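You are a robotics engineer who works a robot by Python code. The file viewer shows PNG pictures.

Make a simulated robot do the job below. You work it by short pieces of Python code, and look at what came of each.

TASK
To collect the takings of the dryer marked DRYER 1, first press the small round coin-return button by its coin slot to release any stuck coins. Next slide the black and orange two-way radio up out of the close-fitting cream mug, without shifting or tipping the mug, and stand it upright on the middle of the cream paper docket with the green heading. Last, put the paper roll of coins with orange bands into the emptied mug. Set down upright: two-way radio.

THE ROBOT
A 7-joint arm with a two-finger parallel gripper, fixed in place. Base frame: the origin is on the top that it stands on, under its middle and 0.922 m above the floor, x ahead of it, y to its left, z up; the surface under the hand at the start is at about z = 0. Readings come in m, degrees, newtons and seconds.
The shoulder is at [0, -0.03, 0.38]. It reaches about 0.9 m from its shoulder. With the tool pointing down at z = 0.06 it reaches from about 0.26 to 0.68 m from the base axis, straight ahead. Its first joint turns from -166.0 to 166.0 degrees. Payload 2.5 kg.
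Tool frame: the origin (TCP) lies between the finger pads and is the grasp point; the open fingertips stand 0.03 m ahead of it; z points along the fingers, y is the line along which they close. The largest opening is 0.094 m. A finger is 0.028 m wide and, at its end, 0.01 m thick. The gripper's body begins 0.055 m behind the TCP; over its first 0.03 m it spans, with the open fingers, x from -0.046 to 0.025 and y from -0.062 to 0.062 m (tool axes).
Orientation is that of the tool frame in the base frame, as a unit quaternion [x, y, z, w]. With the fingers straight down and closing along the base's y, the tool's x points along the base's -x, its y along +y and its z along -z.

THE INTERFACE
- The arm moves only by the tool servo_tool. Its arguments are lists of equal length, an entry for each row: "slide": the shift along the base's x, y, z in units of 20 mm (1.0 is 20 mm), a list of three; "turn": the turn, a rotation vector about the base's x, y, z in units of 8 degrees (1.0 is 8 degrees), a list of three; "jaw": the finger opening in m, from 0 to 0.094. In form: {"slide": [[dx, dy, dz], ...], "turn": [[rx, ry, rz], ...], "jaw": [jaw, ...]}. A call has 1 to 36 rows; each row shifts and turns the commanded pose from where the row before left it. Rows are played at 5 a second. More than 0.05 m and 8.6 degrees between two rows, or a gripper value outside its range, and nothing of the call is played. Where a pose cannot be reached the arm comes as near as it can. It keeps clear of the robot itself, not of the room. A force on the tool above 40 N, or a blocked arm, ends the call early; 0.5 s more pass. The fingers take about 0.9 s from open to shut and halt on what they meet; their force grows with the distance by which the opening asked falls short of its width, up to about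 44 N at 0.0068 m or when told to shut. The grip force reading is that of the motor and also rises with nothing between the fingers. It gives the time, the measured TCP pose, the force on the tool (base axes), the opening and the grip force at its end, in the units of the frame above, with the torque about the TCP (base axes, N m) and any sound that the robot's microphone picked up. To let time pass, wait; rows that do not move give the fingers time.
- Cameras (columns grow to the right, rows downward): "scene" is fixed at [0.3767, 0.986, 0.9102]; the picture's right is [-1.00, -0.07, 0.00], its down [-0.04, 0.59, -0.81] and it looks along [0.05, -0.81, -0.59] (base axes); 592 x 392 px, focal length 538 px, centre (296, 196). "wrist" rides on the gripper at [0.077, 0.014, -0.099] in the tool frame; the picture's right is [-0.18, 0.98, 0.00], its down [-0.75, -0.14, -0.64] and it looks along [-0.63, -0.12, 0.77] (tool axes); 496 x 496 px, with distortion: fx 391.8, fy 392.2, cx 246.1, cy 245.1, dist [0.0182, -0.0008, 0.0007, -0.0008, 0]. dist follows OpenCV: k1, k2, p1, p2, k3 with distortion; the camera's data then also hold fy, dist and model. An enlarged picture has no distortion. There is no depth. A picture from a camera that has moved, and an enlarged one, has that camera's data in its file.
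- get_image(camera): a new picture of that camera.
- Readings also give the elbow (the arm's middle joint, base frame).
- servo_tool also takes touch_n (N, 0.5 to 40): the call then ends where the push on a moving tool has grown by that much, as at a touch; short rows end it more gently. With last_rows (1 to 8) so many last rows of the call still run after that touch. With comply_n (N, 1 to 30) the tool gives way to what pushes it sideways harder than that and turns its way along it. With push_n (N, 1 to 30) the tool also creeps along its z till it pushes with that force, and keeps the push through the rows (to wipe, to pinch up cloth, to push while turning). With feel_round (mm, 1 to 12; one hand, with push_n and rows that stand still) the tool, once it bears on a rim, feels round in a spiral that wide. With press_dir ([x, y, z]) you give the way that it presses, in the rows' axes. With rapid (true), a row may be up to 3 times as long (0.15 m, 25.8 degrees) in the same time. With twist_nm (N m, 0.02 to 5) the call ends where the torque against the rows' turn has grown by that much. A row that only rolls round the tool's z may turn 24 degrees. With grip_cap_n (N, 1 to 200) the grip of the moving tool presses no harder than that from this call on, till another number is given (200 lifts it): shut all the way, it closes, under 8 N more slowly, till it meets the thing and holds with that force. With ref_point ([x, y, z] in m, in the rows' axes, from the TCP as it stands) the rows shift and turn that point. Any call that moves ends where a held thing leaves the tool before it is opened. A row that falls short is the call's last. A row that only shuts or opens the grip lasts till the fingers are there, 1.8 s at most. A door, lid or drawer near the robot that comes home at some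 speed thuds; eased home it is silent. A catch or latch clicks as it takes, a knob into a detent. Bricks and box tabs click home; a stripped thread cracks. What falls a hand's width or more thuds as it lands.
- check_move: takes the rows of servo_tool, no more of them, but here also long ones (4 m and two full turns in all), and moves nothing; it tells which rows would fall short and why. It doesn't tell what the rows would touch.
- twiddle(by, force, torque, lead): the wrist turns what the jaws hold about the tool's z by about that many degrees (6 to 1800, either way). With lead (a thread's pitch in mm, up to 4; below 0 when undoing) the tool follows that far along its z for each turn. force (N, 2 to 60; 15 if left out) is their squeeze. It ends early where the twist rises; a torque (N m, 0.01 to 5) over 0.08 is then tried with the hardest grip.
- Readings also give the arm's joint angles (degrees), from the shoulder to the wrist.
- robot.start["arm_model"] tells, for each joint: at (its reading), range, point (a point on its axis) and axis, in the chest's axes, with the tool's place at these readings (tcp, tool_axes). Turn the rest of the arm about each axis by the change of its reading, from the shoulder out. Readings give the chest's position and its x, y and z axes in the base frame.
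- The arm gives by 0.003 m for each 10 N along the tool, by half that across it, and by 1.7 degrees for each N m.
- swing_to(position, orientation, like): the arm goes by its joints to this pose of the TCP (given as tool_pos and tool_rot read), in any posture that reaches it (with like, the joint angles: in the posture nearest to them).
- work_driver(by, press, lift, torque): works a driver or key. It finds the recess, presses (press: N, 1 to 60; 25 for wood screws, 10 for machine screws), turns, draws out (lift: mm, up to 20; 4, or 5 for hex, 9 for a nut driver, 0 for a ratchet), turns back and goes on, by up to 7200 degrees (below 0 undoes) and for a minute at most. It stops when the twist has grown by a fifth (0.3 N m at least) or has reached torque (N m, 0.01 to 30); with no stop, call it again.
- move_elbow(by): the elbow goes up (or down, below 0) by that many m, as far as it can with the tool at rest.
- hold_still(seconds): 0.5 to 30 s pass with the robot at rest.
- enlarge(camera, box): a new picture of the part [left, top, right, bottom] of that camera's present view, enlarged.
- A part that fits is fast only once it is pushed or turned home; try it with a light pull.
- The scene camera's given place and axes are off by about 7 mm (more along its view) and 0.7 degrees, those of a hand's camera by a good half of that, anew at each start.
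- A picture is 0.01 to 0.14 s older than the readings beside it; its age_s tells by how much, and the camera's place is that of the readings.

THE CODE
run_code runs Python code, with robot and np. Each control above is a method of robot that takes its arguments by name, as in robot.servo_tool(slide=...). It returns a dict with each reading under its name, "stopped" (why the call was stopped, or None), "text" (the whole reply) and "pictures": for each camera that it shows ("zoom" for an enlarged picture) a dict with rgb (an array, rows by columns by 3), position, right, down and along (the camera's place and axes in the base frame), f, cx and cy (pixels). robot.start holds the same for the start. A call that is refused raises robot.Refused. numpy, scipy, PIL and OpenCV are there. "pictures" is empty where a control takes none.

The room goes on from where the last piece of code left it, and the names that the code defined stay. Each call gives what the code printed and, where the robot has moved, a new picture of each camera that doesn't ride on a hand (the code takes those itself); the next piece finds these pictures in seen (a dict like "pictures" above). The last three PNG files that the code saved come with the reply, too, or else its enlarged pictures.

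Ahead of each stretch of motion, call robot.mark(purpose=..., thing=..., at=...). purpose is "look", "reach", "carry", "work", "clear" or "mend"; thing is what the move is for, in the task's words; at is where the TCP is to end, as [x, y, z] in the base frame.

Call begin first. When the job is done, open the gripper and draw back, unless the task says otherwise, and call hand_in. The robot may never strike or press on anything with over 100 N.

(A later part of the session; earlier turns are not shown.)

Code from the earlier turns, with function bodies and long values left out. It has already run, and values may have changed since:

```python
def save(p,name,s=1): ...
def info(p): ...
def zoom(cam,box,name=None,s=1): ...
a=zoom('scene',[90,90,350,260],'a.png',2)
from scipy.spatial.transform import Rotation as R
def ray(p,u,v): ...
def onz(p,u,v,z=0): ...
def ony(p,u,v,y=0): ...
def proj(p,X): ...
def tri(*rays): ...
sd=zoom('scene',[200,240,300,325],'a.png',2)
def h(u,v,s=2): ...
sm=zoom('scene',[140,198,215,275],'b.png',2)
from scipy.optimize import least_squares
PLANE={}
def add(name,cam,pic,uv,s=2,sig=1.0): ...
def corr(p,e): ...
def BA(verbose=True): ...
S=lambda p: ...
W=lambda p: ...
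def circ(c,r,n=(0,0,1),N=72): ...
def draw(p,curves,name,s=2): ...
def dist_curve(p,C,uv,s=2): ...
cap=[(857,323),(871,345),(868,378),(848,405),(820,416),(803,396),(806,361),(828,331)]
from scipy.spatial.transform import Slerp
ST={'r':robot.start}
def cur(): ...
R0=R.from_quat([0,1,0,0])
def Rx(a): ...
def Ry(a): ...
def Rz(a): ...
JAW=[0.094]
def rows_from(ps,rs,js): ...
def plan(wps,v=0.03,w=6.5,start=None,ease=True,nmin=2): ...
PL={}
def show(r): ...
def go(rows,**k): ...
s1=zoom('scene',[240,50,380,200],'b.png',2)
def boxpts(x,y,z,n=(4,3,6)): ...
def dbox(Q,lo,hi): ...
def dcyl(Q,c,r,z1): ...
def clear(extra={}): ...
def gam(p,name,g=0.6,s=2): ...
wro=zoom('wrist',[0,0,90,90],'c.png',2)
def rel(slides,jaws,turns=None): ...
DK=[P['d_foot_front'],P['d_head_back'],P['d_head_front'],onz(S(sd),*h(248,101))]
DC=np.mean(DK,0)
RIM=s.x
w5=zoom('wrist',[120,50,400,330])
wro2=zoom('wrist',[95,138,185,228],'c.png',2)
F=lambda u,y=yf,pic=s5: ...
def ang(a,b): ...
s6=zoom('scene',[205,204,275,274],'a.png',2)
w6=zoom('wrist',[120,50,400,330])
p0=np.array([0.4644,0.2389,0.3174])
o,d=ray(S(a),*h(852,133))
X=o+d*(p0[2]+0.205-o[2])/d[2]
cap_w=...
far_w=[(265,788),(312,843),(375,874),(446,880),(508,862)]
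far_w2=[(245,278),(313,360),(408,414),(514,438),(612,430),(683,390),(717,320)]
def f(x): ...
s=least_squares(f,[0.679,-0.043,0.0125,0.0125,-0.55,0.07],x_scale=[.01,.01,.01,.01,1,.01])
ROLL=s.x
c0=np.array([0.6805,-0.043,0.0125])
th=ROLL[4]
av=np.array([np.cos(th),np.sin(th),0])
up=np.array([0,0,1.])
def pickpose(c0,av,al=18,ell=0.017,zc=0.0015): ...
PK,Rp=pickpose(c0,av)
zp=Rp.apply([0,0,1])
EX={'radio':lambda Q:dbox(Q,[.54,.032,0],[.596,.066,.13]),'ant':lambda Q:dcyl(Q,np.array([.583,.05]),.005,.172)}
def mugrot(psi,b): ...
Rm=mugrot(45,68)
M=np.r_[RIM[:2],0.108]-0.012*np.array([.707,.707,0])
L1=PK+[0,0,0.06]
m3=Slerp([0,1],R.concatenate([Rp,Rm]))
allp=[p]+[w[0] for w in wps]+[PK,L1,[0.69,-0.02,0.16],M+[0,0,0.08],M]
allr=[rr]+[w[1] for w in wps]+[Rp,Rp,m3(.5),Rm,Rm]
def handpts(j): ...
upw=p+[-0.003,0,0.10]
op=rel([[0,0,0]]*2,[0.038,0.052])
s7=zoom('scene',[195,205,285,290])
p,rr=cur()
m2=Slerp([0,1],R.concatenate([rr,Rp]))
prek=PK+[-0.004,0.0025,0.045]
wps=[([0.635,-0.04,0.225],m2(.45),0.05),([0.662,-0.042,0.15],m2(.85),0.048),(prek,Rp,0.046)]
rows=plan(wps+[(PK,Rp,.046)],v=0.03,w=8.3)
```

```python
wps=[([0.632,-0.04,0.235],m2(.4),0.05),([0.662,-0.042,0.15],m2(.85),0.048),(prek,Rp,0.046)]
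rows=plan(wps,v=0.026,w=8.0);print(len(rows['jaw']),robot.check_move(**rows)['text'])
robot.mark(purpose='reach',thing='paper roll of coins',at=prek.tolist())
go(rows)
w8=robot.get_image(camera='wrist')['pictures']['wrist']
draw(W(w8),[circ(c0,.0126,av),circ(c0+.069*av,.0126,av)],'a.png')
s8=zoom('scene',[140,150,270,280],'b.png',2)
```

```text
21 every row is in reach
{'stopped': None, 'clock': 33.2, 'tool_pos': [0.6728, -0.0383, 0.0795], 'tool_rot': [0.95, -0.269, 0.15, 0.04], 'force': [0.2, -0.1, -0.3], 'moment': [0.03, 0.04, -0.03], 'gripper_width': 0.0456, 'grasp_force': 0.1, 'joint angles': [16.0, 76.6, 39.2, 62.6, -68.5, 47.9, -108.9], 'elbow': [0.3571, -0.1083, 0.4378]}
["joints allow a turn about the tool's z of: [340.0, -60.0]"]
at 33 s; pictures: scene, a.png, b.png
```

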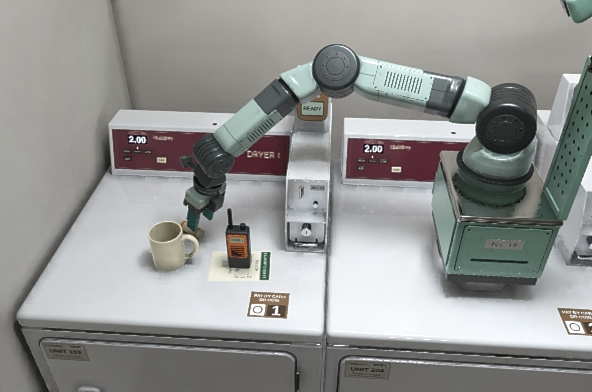

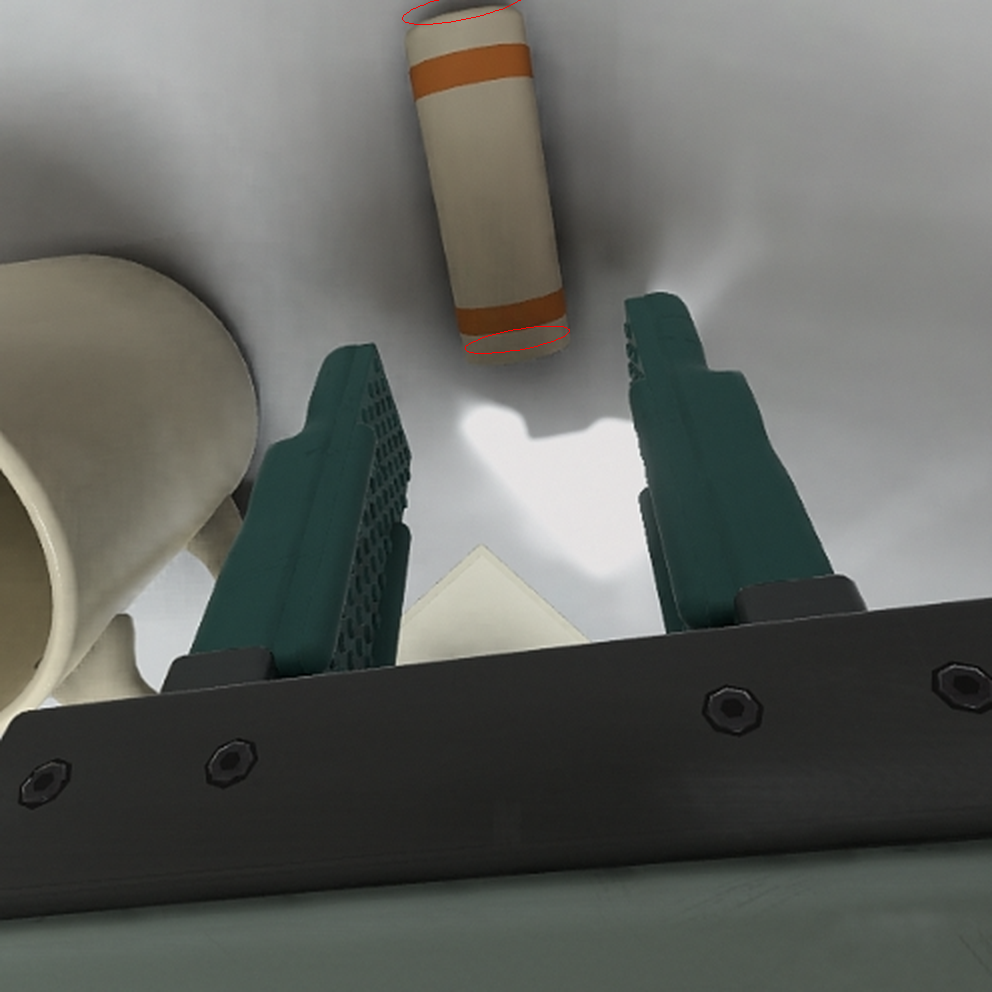

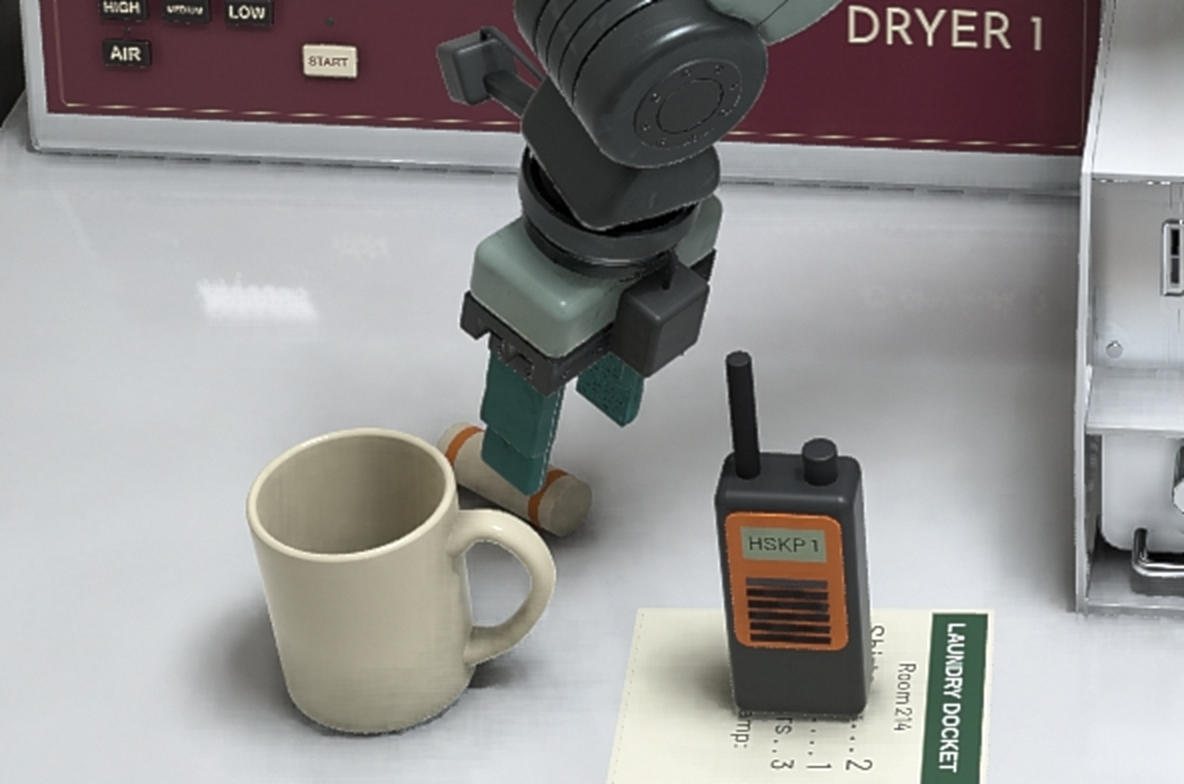

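```python
w9=zoom('wrist',[170,120,350,300]);gam(w9,'a.png',.7)
add('d_foot_back','s',sd,(248,101));add('d_foot_back','w',w8,(481,545));add('d_foot_back','w',w6,(222,183));PLANE['d_foot_back']=0.0005
add('d_foot_front','w',w5,(806,67));add('d_foot_front','w',w6,(805,36))
add('rollc','s',sm,(838,369));add('rollc','w',wro2,(537,297))
P=BA();print(P['d_foot_back'],P['rollc'],P['knob'])
e1=onz(W(w8),*h(466,355),.0125);e2=onz(W(w8),*h(570,341),.0125);e3=onz(W(w8),*h(405,32),.0125);e4=onz(W(w8),*h(522,13),.0125)
print((e1+e2)/2,(e3+e4)/2,np.linalg.norm(e1-e2),np.linalg.norm((e1+e2-e3-e4)/2),np.degrees(np.arctan2(*((e3+e4-e1-e2)[[1,0]]))))
```

```text
s [ 0.0059  0.0039 -0.0001] [-0.1493  0.0787 -0.2174] w [-0.0007 -0.0012 -0.0031] [ 0.144  -0.8101 -0.3115] rms 0.7626812640602932
  big d_foot_front w [1.9553 4.5238]
[0.6426 0.0046 0.0017] [ 0.6799 -0.0431  0.0117] [0.725  0.05   0.1352]
[ 0.6792 -0.0418  0.0125] [ 0.7378 -0.0777  0.0125] 0.0252401253676093 0.06862620883809194 -31.505071520972923
at 33 s; pictures: a.png
```

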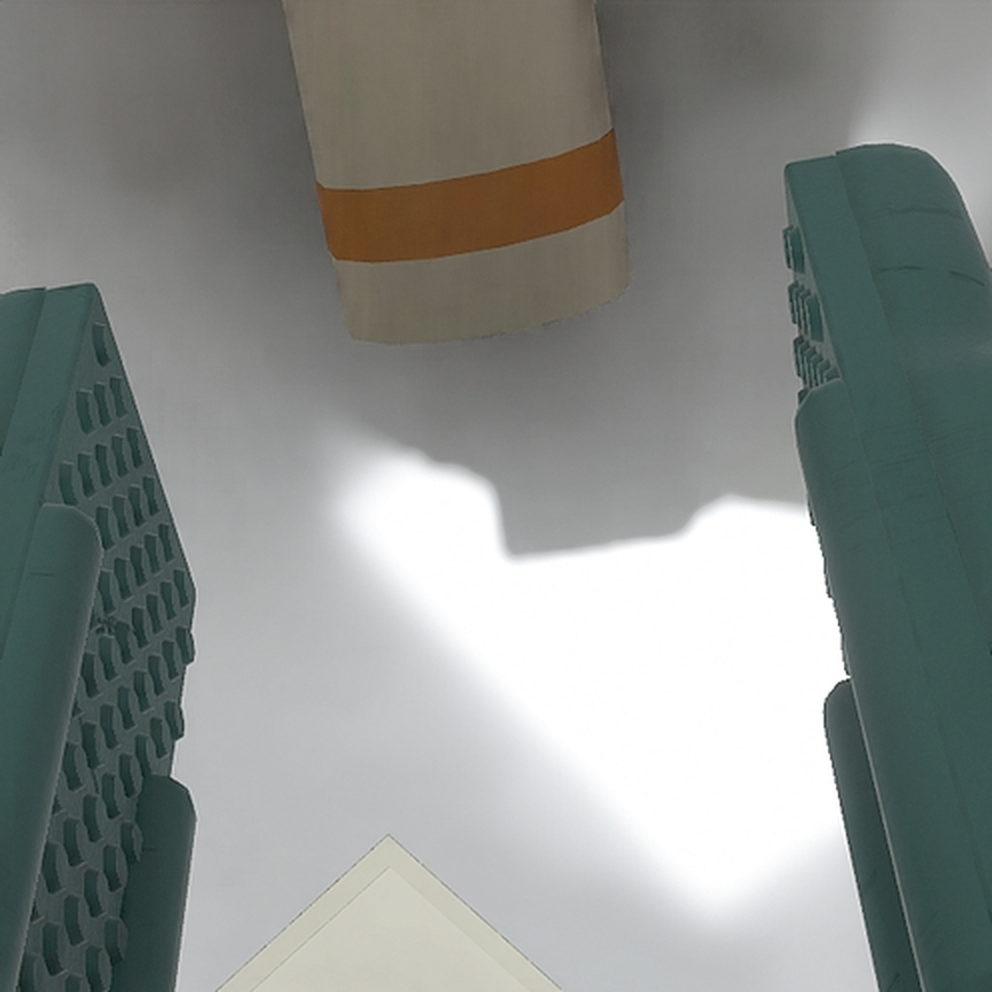

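```python
c0=np.array([0.6792,-0.042,0.0125])
PK,Rp=pickpose(c0,av,ell=0.018,zc=0.0012);print(PK)
robot.mark(purpose='reach',thing='paper roll of coins',at=PK.tolist())
go(plan([(PK,Rp,0.038)],v=0.005),touch_n=4)
w10=zoom('wrist',[150,60,370,280]);gam(w10,'a.png',.7)
s10=zoom('scene',[165,195,235,260],'b.png',2)
p,rr=cur();print([p+rr.apply([x_,0,0.03]) for x_ in(-.014,.014)])
```

```text
[ 0.6753 -0.0396  0.0341]
{'stopped': None, 'clock': 35.9, 'tool_pos': [0.6746, -0.0414, 0.0338], 'tool_rot': [0.95, -0.27, 0.15, 0.044], 'force': [0.2, -0.9, -0.8], 'moment': [-0.01, 0.01, 0.0], 'gripper_width': 0.0396, 'grasp_force': 0.1, 'joint angles': [14.2, 82.2, 37.1, 57.5, -69.2, 45.8, -109.3], 'elbow': [0.3592, -0.0978, 0.4007]}
["joints allow a turn about the tool's z of: [340.0, -60.0]"]
[array([ 0.6711, -0.0393,  0.0009]), array([ 0.6938, -0.0533,  0.0096])]
at 36 s; pictures: scene, a.png, b.png
```

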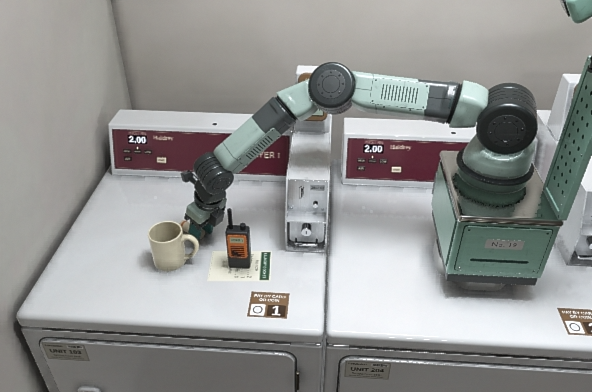

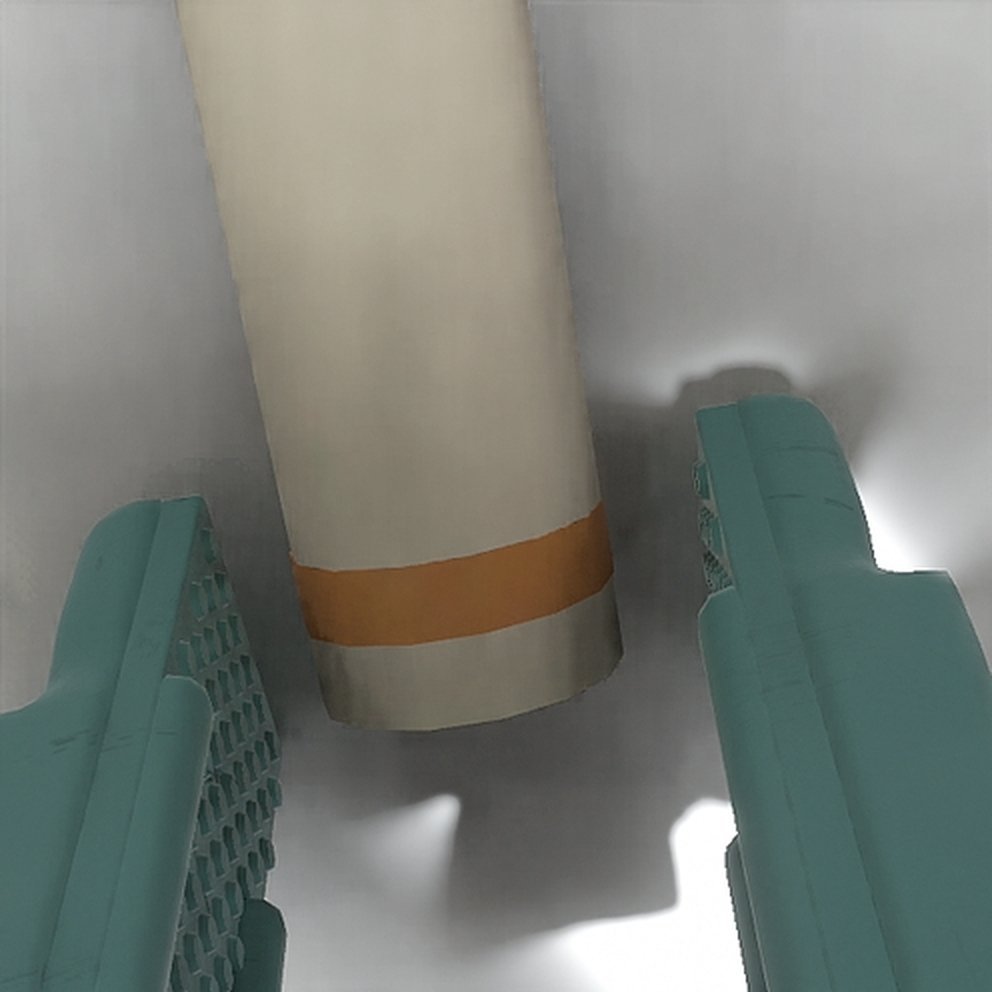

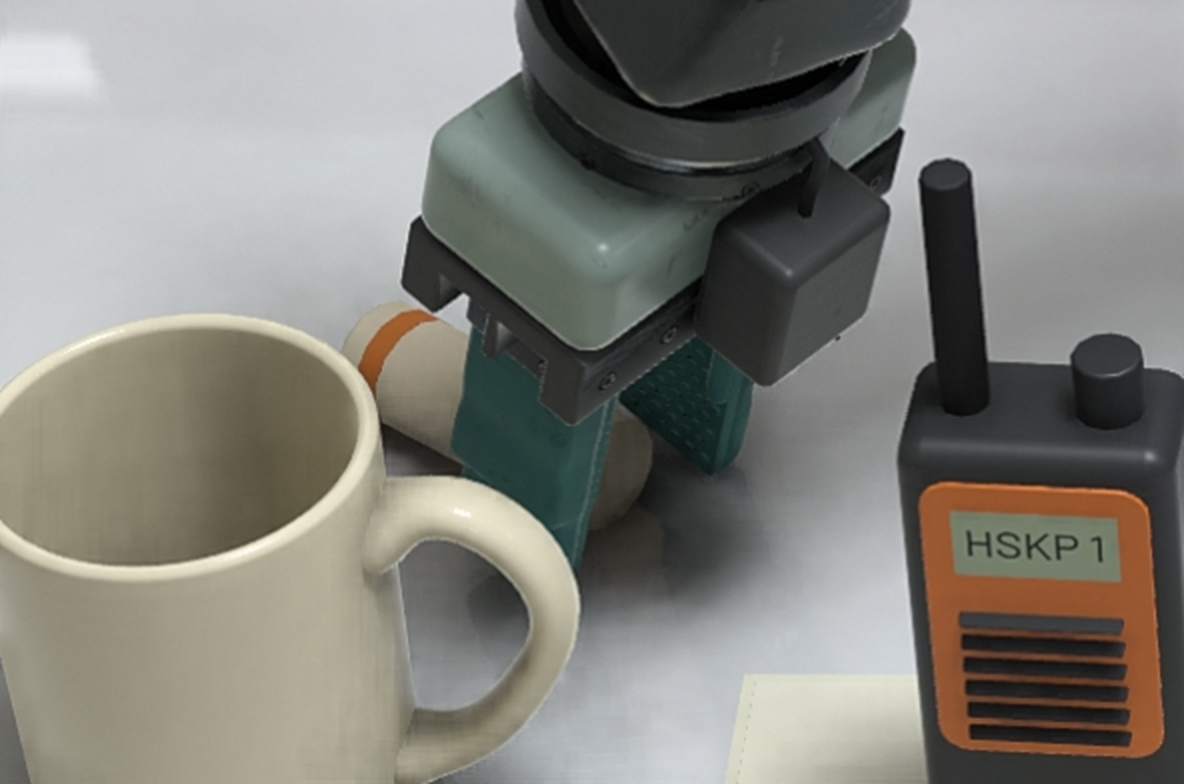

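```python
for z in(0.006,0.009,0.0125,0.015):
    A=[onz(W(w9),*h(*u),z) for u in[(316,181),(612,128)]];B=[onz(W(w10),*h(*u),z) for u in[(289,551),(604,500)]]
    print(z,np.linalg.norm(A[0]-A[1]),np.linalg.norm(B[0]-B[1]),np.mean(A,0),np.mean(B,0))
j=ST['r']['gripper_width']
for s_ in(1,-1): X=p+rr.apply([-.014,s_*j/2,0.03]);print(X,(proj(S(s10),X)+.5)*2-.5,ony(S(s10),*h(712,474),X[1]))
e=(onz(W(w10),*h(330,718),.012)+onz(W(w10),*h(620,668),.012))/2;print(rr.inv().apply(e-p))
```

```text
0.006 0.0264996278681837 0.026806292796960632 [ 0.6893 -0.0472  0.006 ] [ 0.6895 -0.0477  0.006 ]
0.009 0.026089061877633282 0.026257887996824124 [ 0.6896 -0.0476  0.009 ] [ 0.6899 -0.0483  0.009 ]
0.0125 0.025610068221991092 0.025618082396664903 [ 0.6898 -0.0481  0.0125] [ 0.6903 -0.0489  0.0125]
0.015 0.025267929896532385 0.025161078396551212 [ 0.69   -0.0485  0.015 ] [ 0.6906 -0.0494  0.015 ]
[ 0.6607 -0.0562  0.001 ] [719.1711 480.4217] [ 0.6621 -0.0562  0.0027]
[ 0.6815 -0.0225  0.0009] [589.7145 579.9623] [ 0.6527 -0.0225  0.0319]
[-0.0039 -0.0021  0.0217]
at 36 s; pictures: none, as the robot has not moved
```

```python
robot.mark(purpose='reach',thing='paper roll of coins',at=PK.tolist())
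go(rel([[0.0007,0.0012,0],[0,0,0],[0,0,0],[0,0,0]],[0.034,0.028,0.0,0.0]),grip_cap_n=200)
w11=zoom('wrist',[110,0,390,280]);gam(w11,'a.png',.7)
Kp,Kr=cur()
if 0.02<ST['r']['gripper_width']<0.028:
    robot.mark(purpose='carry',thing='paper roll of coins',at=(Kp+[0,0,0.03]).tolist())
    go(rel([[0,0,d] for d in(0.002,0.005,0.008,0.008,0.005,0.002)],0.0))
    w12=zoom('wrist',[110,0,390,280]);gam(w12,'b.png',.7)
    s12=zoom('scene',[160,185,235,260],'c.png',2)
```

```text
{'stopped': None, 'clock': 37.0, 'tool_pos': [0.6767, -0.0385, 0.0322], 'tool_rot': [0.95, -0.27, 0.15, 0.044], 'force': [1.1, 0.1, 0.9], 'moment': [0.02, 0.02, -0.02], 'gripper_width': 0.0248, 'grasp_force': 44.5, 'joint angles': [13.9, 82.3, 37.1, 57.2, -69.1, 45.9, -109.4], 'elbow': [0.3614, -0.0968, 0.4015]}
['mean force: [-0.07, -0.27, 0.39]', "joints allow a turn about the tool's z of: [340.0, -60.0]"]
{'stopped': None, 'clock': 38.6, 'tool_pos': [0.6747, -0.0389, 0.0637], 'tool_rot': [0.95, -0.27, 0.148, 0.045], 'force': [-0.1, -0.3, -2.3], 'moment': [0.05, 0.02, 0.01], 'gripper_width': 0.0248, 'grasp_force': 43.8, 'joint angles': [14.9, 78.4, 37.7, 60.4, -67.8, 47.2, -109.5], 'elbow': [0.3574, -0.0999, 0.4248]}
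["joints allow a turn about the tool's z of: [340.0, -60.0]"]
at 39 s; pictures: scene, a.png, b.png, c.png
```

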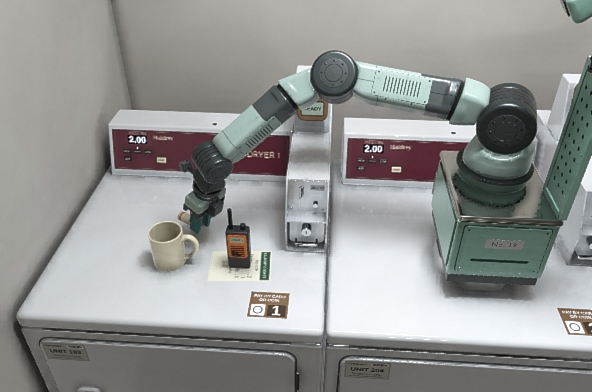

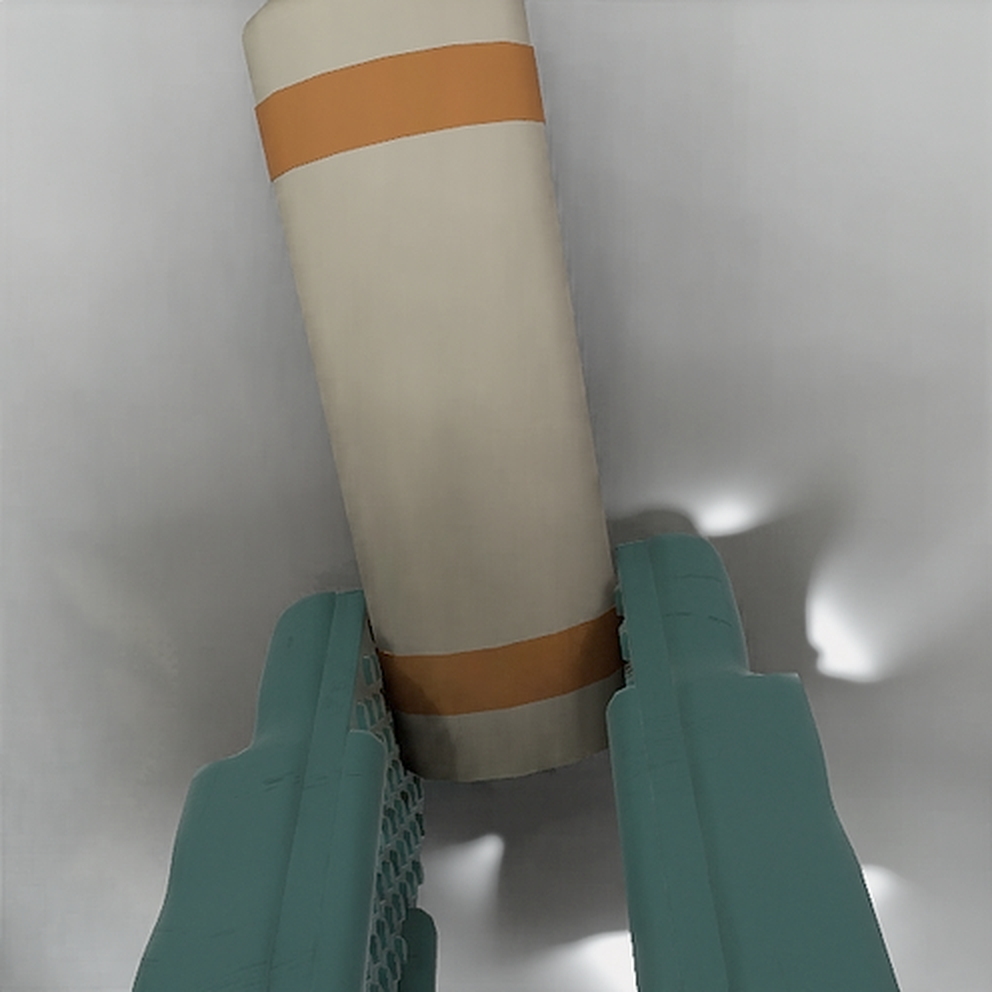

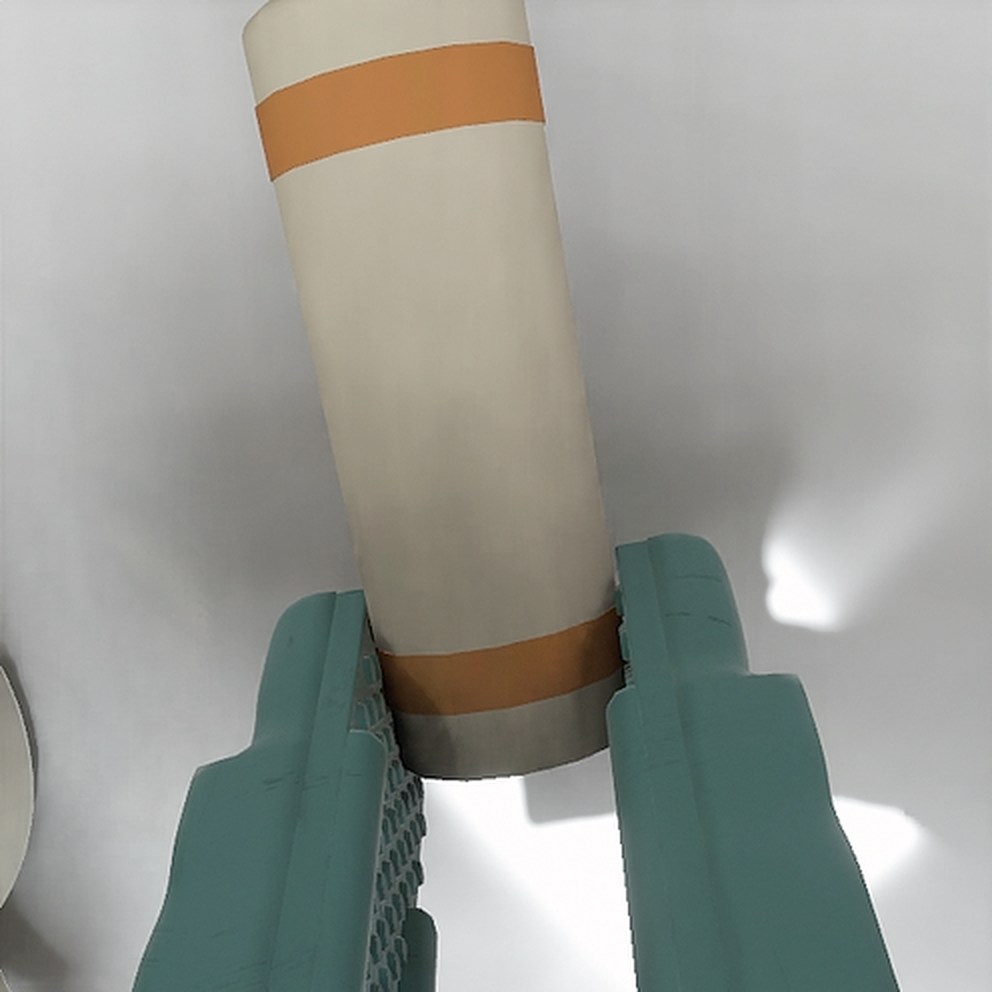

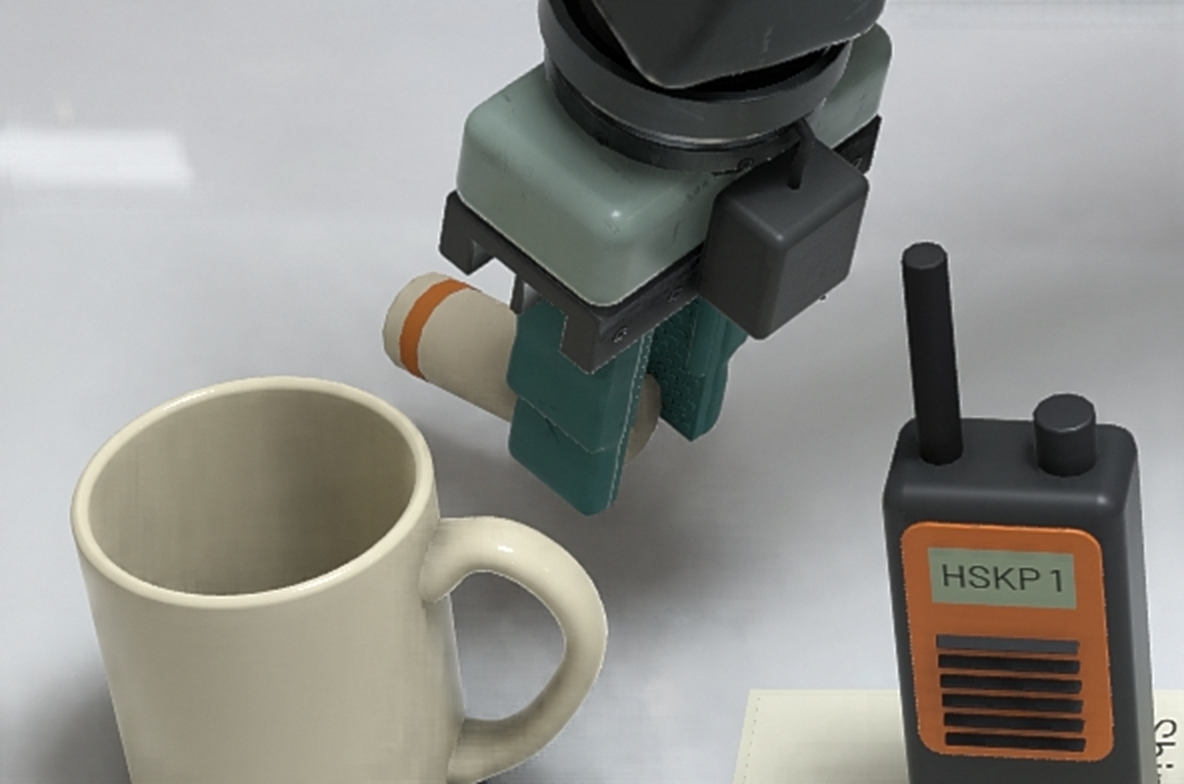

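```python
e_t=Kr.inv().apply(c0-Kp);e_t[1]=0;a_t=Kr.inv().apply(av);a_t[1]=0;a_t/=np.linalg.norm(a_t);print(e_t,a_t,np.degrees(np.arccos(a_t[2])))
cb=onz(S(s1),*h(600,432),0.197);print('reader foot',cb,'top',ony(S(s1),*h(615,125),cb[1]-0.03),ony(S(s1),*h(615,125),cb[1]))
ROLLP=np.vstack([circ(e_t+a_t*l,.0128,a_t,N=12) for l in np.linspace(0,.069,8)])
def dwall(Q):
    r_=np.linalg.norm(Q[:,:2]-RIM[:2],axis=1);rc=0.0377-np.maximum(0,0.095-Q[:,2])*0.015
    return (np.hypot(r_-rc,np.maximum(0,Q[:,2]-0.095))-0.002).min()
def fing(j):
    f=[]
    for s_ in(1,-1):
        f+=[boxpts((-.014,.014),(s_*j/2,s_*(j/2+.0105)),(0.008,.03),(15,4,12)),boxpts((-.015,.015),(s_*j/2,s_*(j/2+.0145)),(-.055,.008),(4,5,40))]
    return np.vstack(f)
FP=fing(0.030);psi=40;ud=np.array([np.cos(np.radians(psi)),np.sin(np.radians(psi)),0])
for b_ in(72,68,64,60):
    Rm=mugrot(psi,b_);best=None
    for u in np.arange(-0.025,0.005,0.001):
        for z in np.arange(0.125,0.09,-0.0005):
            M=np.r_[RIM[:2],z]+u*ud
            if dwall(M+Rm.apply(FP))<0.003 or dwall(M+Rm.apply(ROLLP))<0.008: break
            if best is None or z<best[1]: best=(u,z,M,M+Rm.apply(e_t+a_t*.069),(M+Rm.apply(e_t+a_t*.069)-RIM[:3])@ud)
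    print(b_,best)
```

```text
[-0.0023  0.      0.02  ] [0.9511 0.     0.3088] 72.01272357795109
reader foot [ 0.4131 -0.2615  0.197 ] top [ 0.4104 -0.2915  0.3497] [ 0.4095 -0.2615  0.3628]
72 (np.float64(-0.007999999999999986), np.float64(0.11149999999999999), array([0.7328, 0.0446, 0.1115]), array([0.7479, 0.0573, 0.0385]), np.float64(0.01168807134510768))
68 (np.float64(-0.0059999999999999845), np.float64(0.11049999999999999), array([0.7343, 0.0459, 0.1105]), array([0.7455, 0.0552, 0.0363]), np.float64(0.008549840994047765))
64 (np.float64(-0.0059999999999999845), np.float64(0.10999999999999999), array([0.7343, 0.0459, 0.11  ]), array([0.7415, 0.0519, 0.035 ]), np.float64(0.0033407252802096664))
60 (np.float64(-0.006999999999999985), np.float64(0.10999999999999999), array([0.7336, 0.0452, 0.11  ]), array([0.7367, 0.0479, 0.0345]), np.float64(-0.0029138975082672763))
at 39 s; pictures: none, as the robot has not moved
```

```python
Rm=mugrot(42,71);ud=np.array([np.cos(np.radians(42)),np.sin(np.radians(42)),0])
M=np.r_[RIM[:2],0.1112]-0.008*ud
p,rr=cur();m3=Slerp([0,1],R.concatenate([rr,Rm]))
above=M+[0,0,0.08]
wps=[([0.683,-0.042,0.14],m3(.2),0),([0.70,-0.02,0.195],m3(.7),0),(above,Rm,0)]
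rows=plan(wps+[(M,Rm,0)],v=0.024,w=7);PL['j']=PL['j']+.025;clear(EX)
print([round(dwall(q+r_.apply(ROLLP)),3) for q,r_ in zip(PL['p'],PL['r'])])
print([np.round(q+r_.apply([0,0,-.205]),3).tolist() for q,r_ in list(zip(PL['p'],PL['r']))[::3]])
print(robot.check_move(**rows)['text'])
```

```text
[ 0.6747 -0.0389  0.0637] 0.025 box 0.101 top 0.031 mug 0.028 {'radio': np.float64(0.034), 'ant': np.float64(0.04)}
[ 0.6755 -0.0395  0.072 ] 0.025 box 0.105 top 0.039 mug 0.035 {'radio': np.float64(0.039), 'ant': np.float64(0.044)}
[ 0.677  -0.0404  0.0885] 0.025 box 0.112 top 0.054 mug 0.041 {'radio': np.float64(0.049), 'ant': np.float64(0.054)}
[ 0.6793 -0.0414  0.1117] 0.025 box 0.121 top 0.077 mug 0.040 {'radio': np.float64(0.062), 'ant': np.float64(0.069)}
[ 0.6815 -0.0419  0.1305] 0.025 box 0.127 top 0.095 mug 0.039 {'radio': np.float64(0.077), 'ant': np.float64(0.078)}
[ 0.6835 -0.042   0.1427] 0.025 box 0.131 top 0.107 mug 0.042 {'radio': np.float64(0.088), 'ant': np.float64(0.084)}
[ 0.6854 -0.0415  0.1522] 0.025 box 0.135 top 0.116 mug 0.047 {'radio': np.float64(0.095), 'ant': np.float64(0.088)}
[ 0.687  -0.0405  0.1611] 0.025 box 0.139 top 0.124 mug 0.055 {'radio': np.float64(0.095), 'ant': np.float64(0.091)}
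[ 0.6884 -0.0389  0.1693] 0.025 box 0.142 top 0.131 mug 0.063 {'radio': np.float64(0.093), 'ant': np.float64(0.091)}
[ 0.6899 -0.0368  0.1765] 0.025 box 0.146 top 0.137 mug 0.069 {'radio': np.float64(0.092), 'ant': np.float64(0.092)}
[ 0.6914 -0.0342  0.1828] 0.025 box 0.150 top 0.143 mug 0.074 {'radio': np.float64(0.093), 'ant': np.float64(0.093)}
[ 0.6931 -0.0312  0.1879] 0.025 box 0.153 top 0.149 mug 0.075 {'radio': np.float64(0.096), 'ant': np.float64(0.094)}
[ 0.695  -0.0279  0.1917] 0.025 box 0.150 top 0.153 mug 0.074 {'radio': np.float64(0.099), 'ant': np.float64(0.095)}
[ 0.6972 -0.0242  0.1941] 0.025 box 0.140 top 0.156 mug 0.072 {'radio': np.float64(0.103), 'ant': np.float64(0.096)}
[ 0.6999 -0.0202  0.195 ] 0.025 box 0.128 top 0.159 mug 0.070 {'radio': np.float64(0.104), 'ant': np.float64(0.096)}
[ 0.7045 -0.0123  0.1949] 0.025 box 0.115 top 0.160 mug 0.067 {'radio': np.float64(0.102), 'ant': np.float64(0.092)}
[0.7117 0.0015 0.1946] 0.025 box 0.103 top 0.153 mug 0.066 {'radio': np.float64(0.089), 'ant': np.float64(0.083)}
[0.7198 0.0176 0.194 ] 0.025 box 0.090 top 0.144 mug 0.068 {'radio': np.float64(0.079), 'ant': np.float64(0.073)}
[0.7271 0.0324 0.1932] 0.025 box 0.077 top 0.136 mug 0.069 {'radio': np.float64(0.076), 'ant': np.float64(0.064)}
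[0.732  0.0423 0.1921] 0.025 box 0.065 top 0.129 mug 0.071 {'radio': np.float64(0.062), 'ant': np.float64(0.057)}
[0.733  0.0444 0.1893] 0.025 box 0.055 top 0.123 mug 0.070 {'radio': np.float64(0.052), 'ant': np.float64(0.051)}
[0.733  0.0444 0.1724] 0.025 box 0.050 top 0.106 mug 0.053 {'radio': np.float64(0.051), 'ant': np.float64(0.046)}
[0.733  0.0444 0.144 ] 0.025 box 0.049 top 0.078 mug 0.025 {'radio': np.float64(0.036), 'ant': np.float64(0.045)}
[0.733  0.0444 0.1221] 0.025 box 0.049 top 0.056 mug 0.003 {'radio': np.float64(0.028), 'ant': np.float64(0.045)}
[0.733  0.0444 0.1112] 0.025 box 0.049 top 0.045 mug 0.000 {'radio': np.float64(0.028), 'ant': np.float64(0.045)}
[np.float64(0.058), np.float64(0.057), np.float64(0.056), np.float64(0.054), np.float64(0.054), np.float64(0.056), np.float64(0.058), np.float64(0.061), np.float64(0.064), np.float64(0.066), np.float64(0.067), np.float64(0.065), np.float64(0.061), np.float64(0.055), np.float64(0.047), np.float64(0.035), np.float64(0.022), np.float64(0.022), np.float64(0.026), np.float64(0.027), np.float64(0.023), np.float64(0.013), np.float64(0.012), np.float64(0.012), np.float64(0.012)]
[[0.622, -0.005, 0.259], [0.633, -0.037, 0.311], [0.639, -0.082, 0.348], [0.634, -0.119, 0.356], [0.621, -0.142, 0.345], [0.605, -0.145, 0.315], [0.599, -0.103, 0.278], [0.589, -0.085, 0.239], [0.589, -0.085, 0.178]]
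every row is in reach
at 39 s; pictures: scene
```

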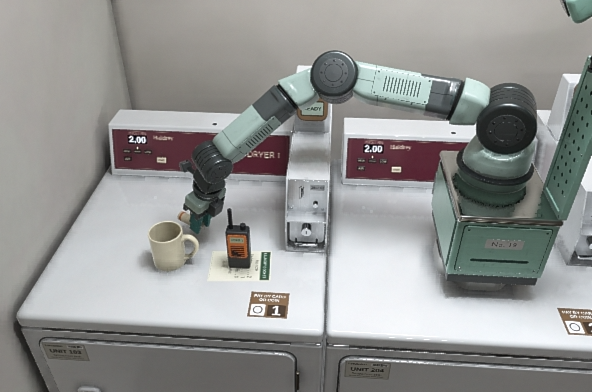

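```python
rows=plan(wps,v=0.024,w=7)
robot.mark(purpose='carry',thing='paper roll of coins',at=M.tolist())
go(rows)
w13=robot.get_image(camera='wrist')['pictures']['wrist'];p,rr=cur()
cv=[circ(RIM[:3],RIM[3]),circ(RIM[:3],RIM[4]),circ(p+rr.apply(e_t),.0126,rr.apply(a_t)),circ(p+rr.apply(e_t+.069*a_t),.0126,rr.apply(a_t))]
draw(W(w13),cv,'a.png')
s13=zoom('scene',[120,150,250,280]);draw(S(s13),cv,'b.png')
```

```text
{'stopped': None, 'clock': 43.4, 'tool_pos': [0.7343, 0.0466, 0.1903], 'tool_rot': [-0.295, 0.761, 0.206, 0.54], 'force': [0.7, -0.2, -2.1], 'moment': [-0.02, 0.01, 0.01], 'gripper_width': 0.0248, 'grasp_force': 43.9, 'joint angles': [37.6, 92.8, 73.2, 71.1, -16.9, 8.5, -73.2], 'elbow': [0.3114, -0.2259, 0.3516]}
["joints allow a turn about the tool's z of: [320.0, -140.0]"]
at 43 s; pictures: scene, a.png, b.png
```

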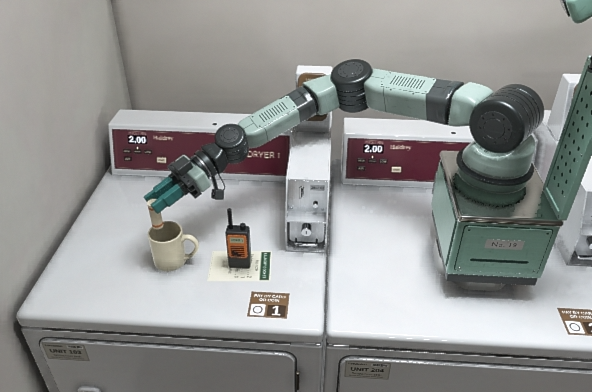

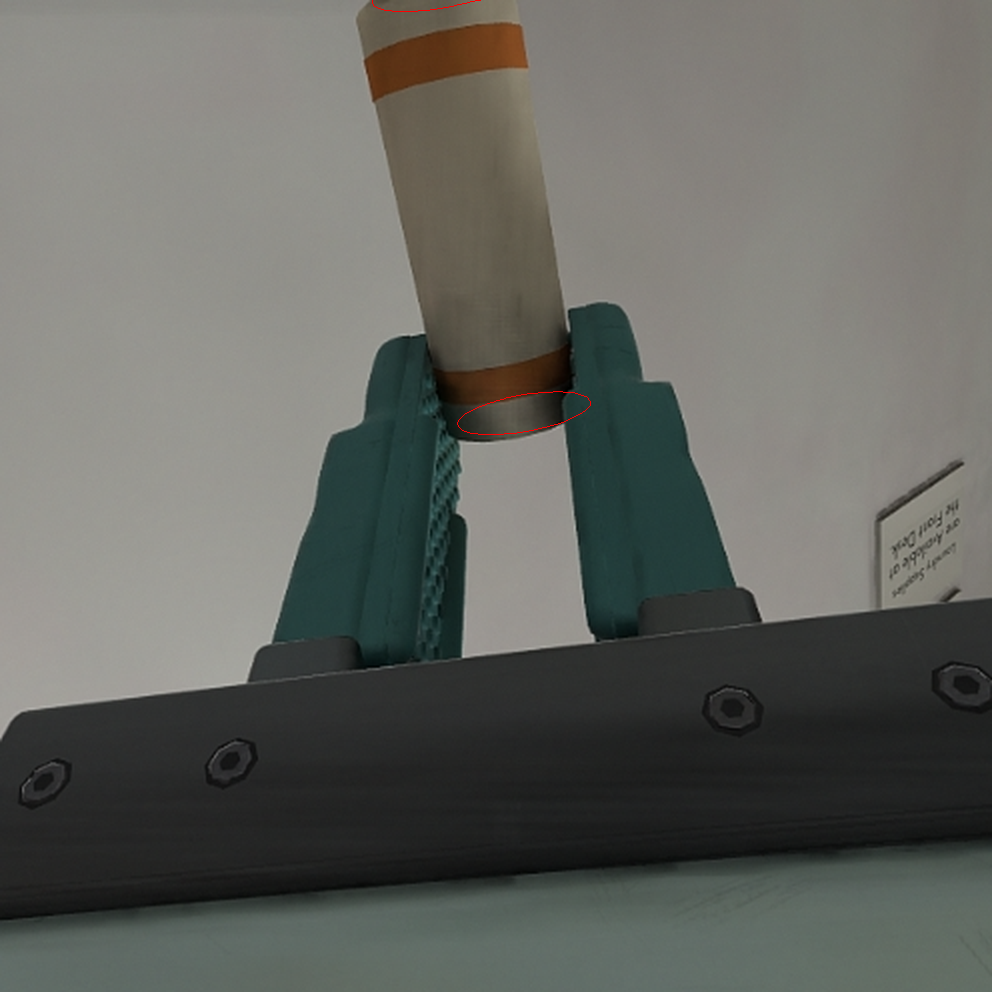

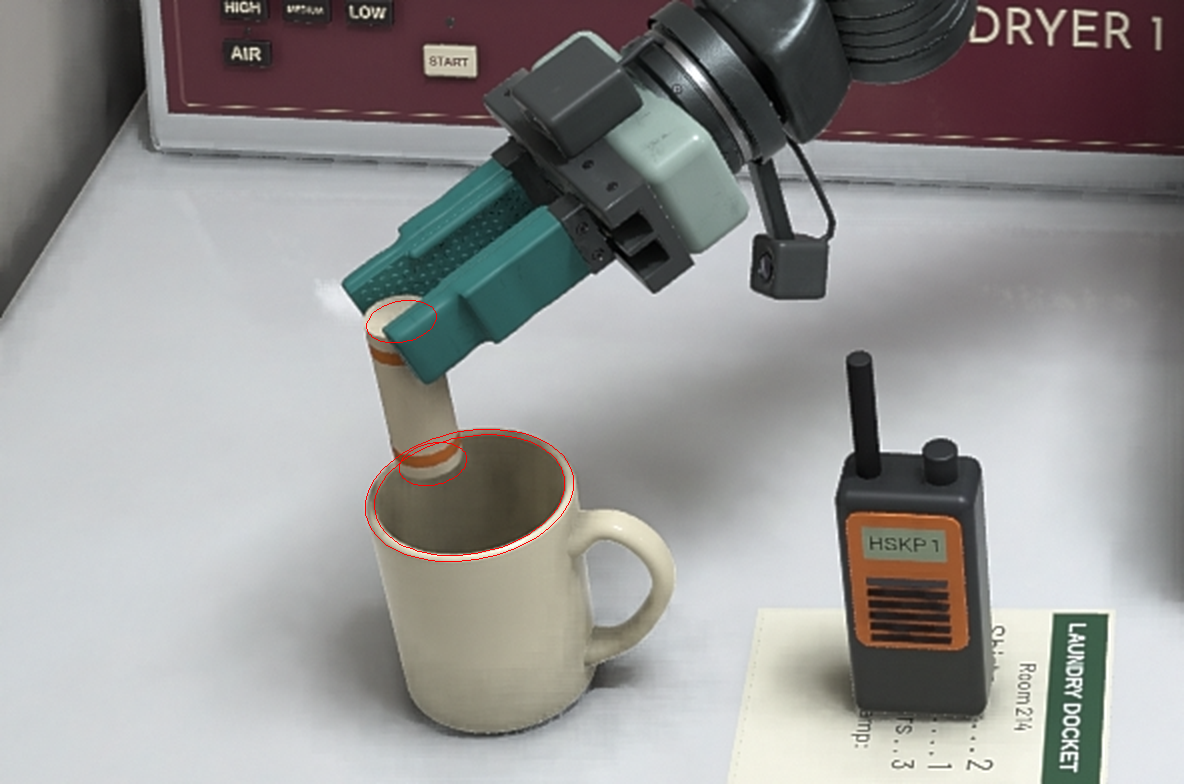

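```python
robot.mark(purpose='carry',thing='paper roll of coins',at=M.tolist())
r=robot.move_elbow(by=0.11);ST['r']=r;show(r)
AM=robot.start['arm_model']
def fk(q):
    pts=np.array(AM['point']+[AM['tcp']]);ax=np.array(AM['axis'])
    for i in range(7):
        Q=R.from_rotvec(ax[i]/np.linalg.norm(ax[i])*np.radians(q[i]-AM['at'][i]))
        pts[i+1:]=pts[i]+Q.apply(pts[i+1:]-pts[i])
        if i<6: ax[i+1:]=Q.apply(ax[i+1:])
    return pts+[0,0,0.3803]
def armclear():
    J=fk(ST['r']['joint angles']);Q=np.linspace(J[4],J[5],30)
    print(J[3:],'forearm axis to box',dbox(Q,[.358,-.4,0],[.463,-.006,.198]))
armclear()
```

```text
{'stopped': None, 'clock': 46.0, 'tool_pos': [0.7338, 0.0471, 0.1903], 'tool_rot': [-0.294, 0.762, 0.204, 0.54], 'force': [0.3, -0.4, -2.5], 'moment': [-0.01, -0.01, 0.04], 'gripper_width': 0.0248, 'grasp_force': 44.0, 'joint angles': [22.4, 72.7, 31.8, 71.5, 92.2, 29.3, -146.9], 'elbow': [0.3384, -0.1504, 0.4588]}
[[ 0.339  -0.1485  0.4588]
 [ 0.4369 -0.1395  0.4088]
 [ 0.5895 -0.0833  0.2599]
 [ 0.6388 -0.0394  0.2366]
 [ 0.7339  0.0452  0.1917]] forearm axis to box 0.13268971185794065
at 46 s; pictures: scene
```

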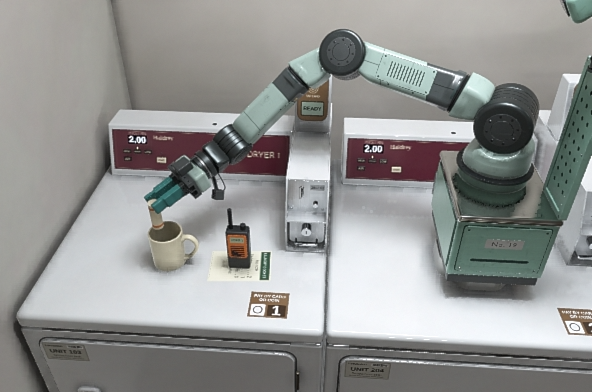

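```python
p,rr=cur()
rows=plan([(M+[0,0,0.05],Rm,0),(M+[0,0,0.012],Rm,0)],v=0.006);print(robot.check_move(**rows)['text'])
robot.mark(purpose='carry',thing='paper roll of coins',at=M.tolist())
go(rows,touch_n=3.5);armclear()
w14=robot.get_image(camera='wrist')['pictures']['wrist'];p,rr=cur()
cv=[circ(RIM[:3],RIM[3])]
draw(W(w14),cv,'a.png')
s14=zoom('scene',[135,190,225,275]);draw(S(s14),cv+[circ(p+rr.apply(e_t),.0126,rr.apply(a_t))],'b.png')
```

```text
every row is in reach
{'stopped': None, 'clock': 49.5, 'tool_pos': [0.7344, 0.0413, 0.1235], 'tool_rot': [-0.289, 0.759, 0.209, 0.545], 'force': [-0.3, -0.3, -1.9], 'moment': [-0.04, 0.05, -0.02], 'gripper_width': 0.0248, 'grasp_force': 43.7, 'joint angles': [21.8, 81.7, 31.4, 65.6, 92.4, 31.9, -150.9], 'elbow': [0.3469, -0.1475, 0.3992]}
["joints allow a turn about the tool's z of: [320.0, -20.0]"]
[[ 0.3475 -0.1481  0.4016]
 [ 0.4424 -0.1417  0.3458]
 [ 0.5879 -0.0873  0.1894]
 [ 0.6374 -0.0431  0.167 ]
 [ 0.7328  0.0422  0.1239]] forearm axis to box 0.08562202217630119
at 50 s; pictures: scene, a.png, b.png
```

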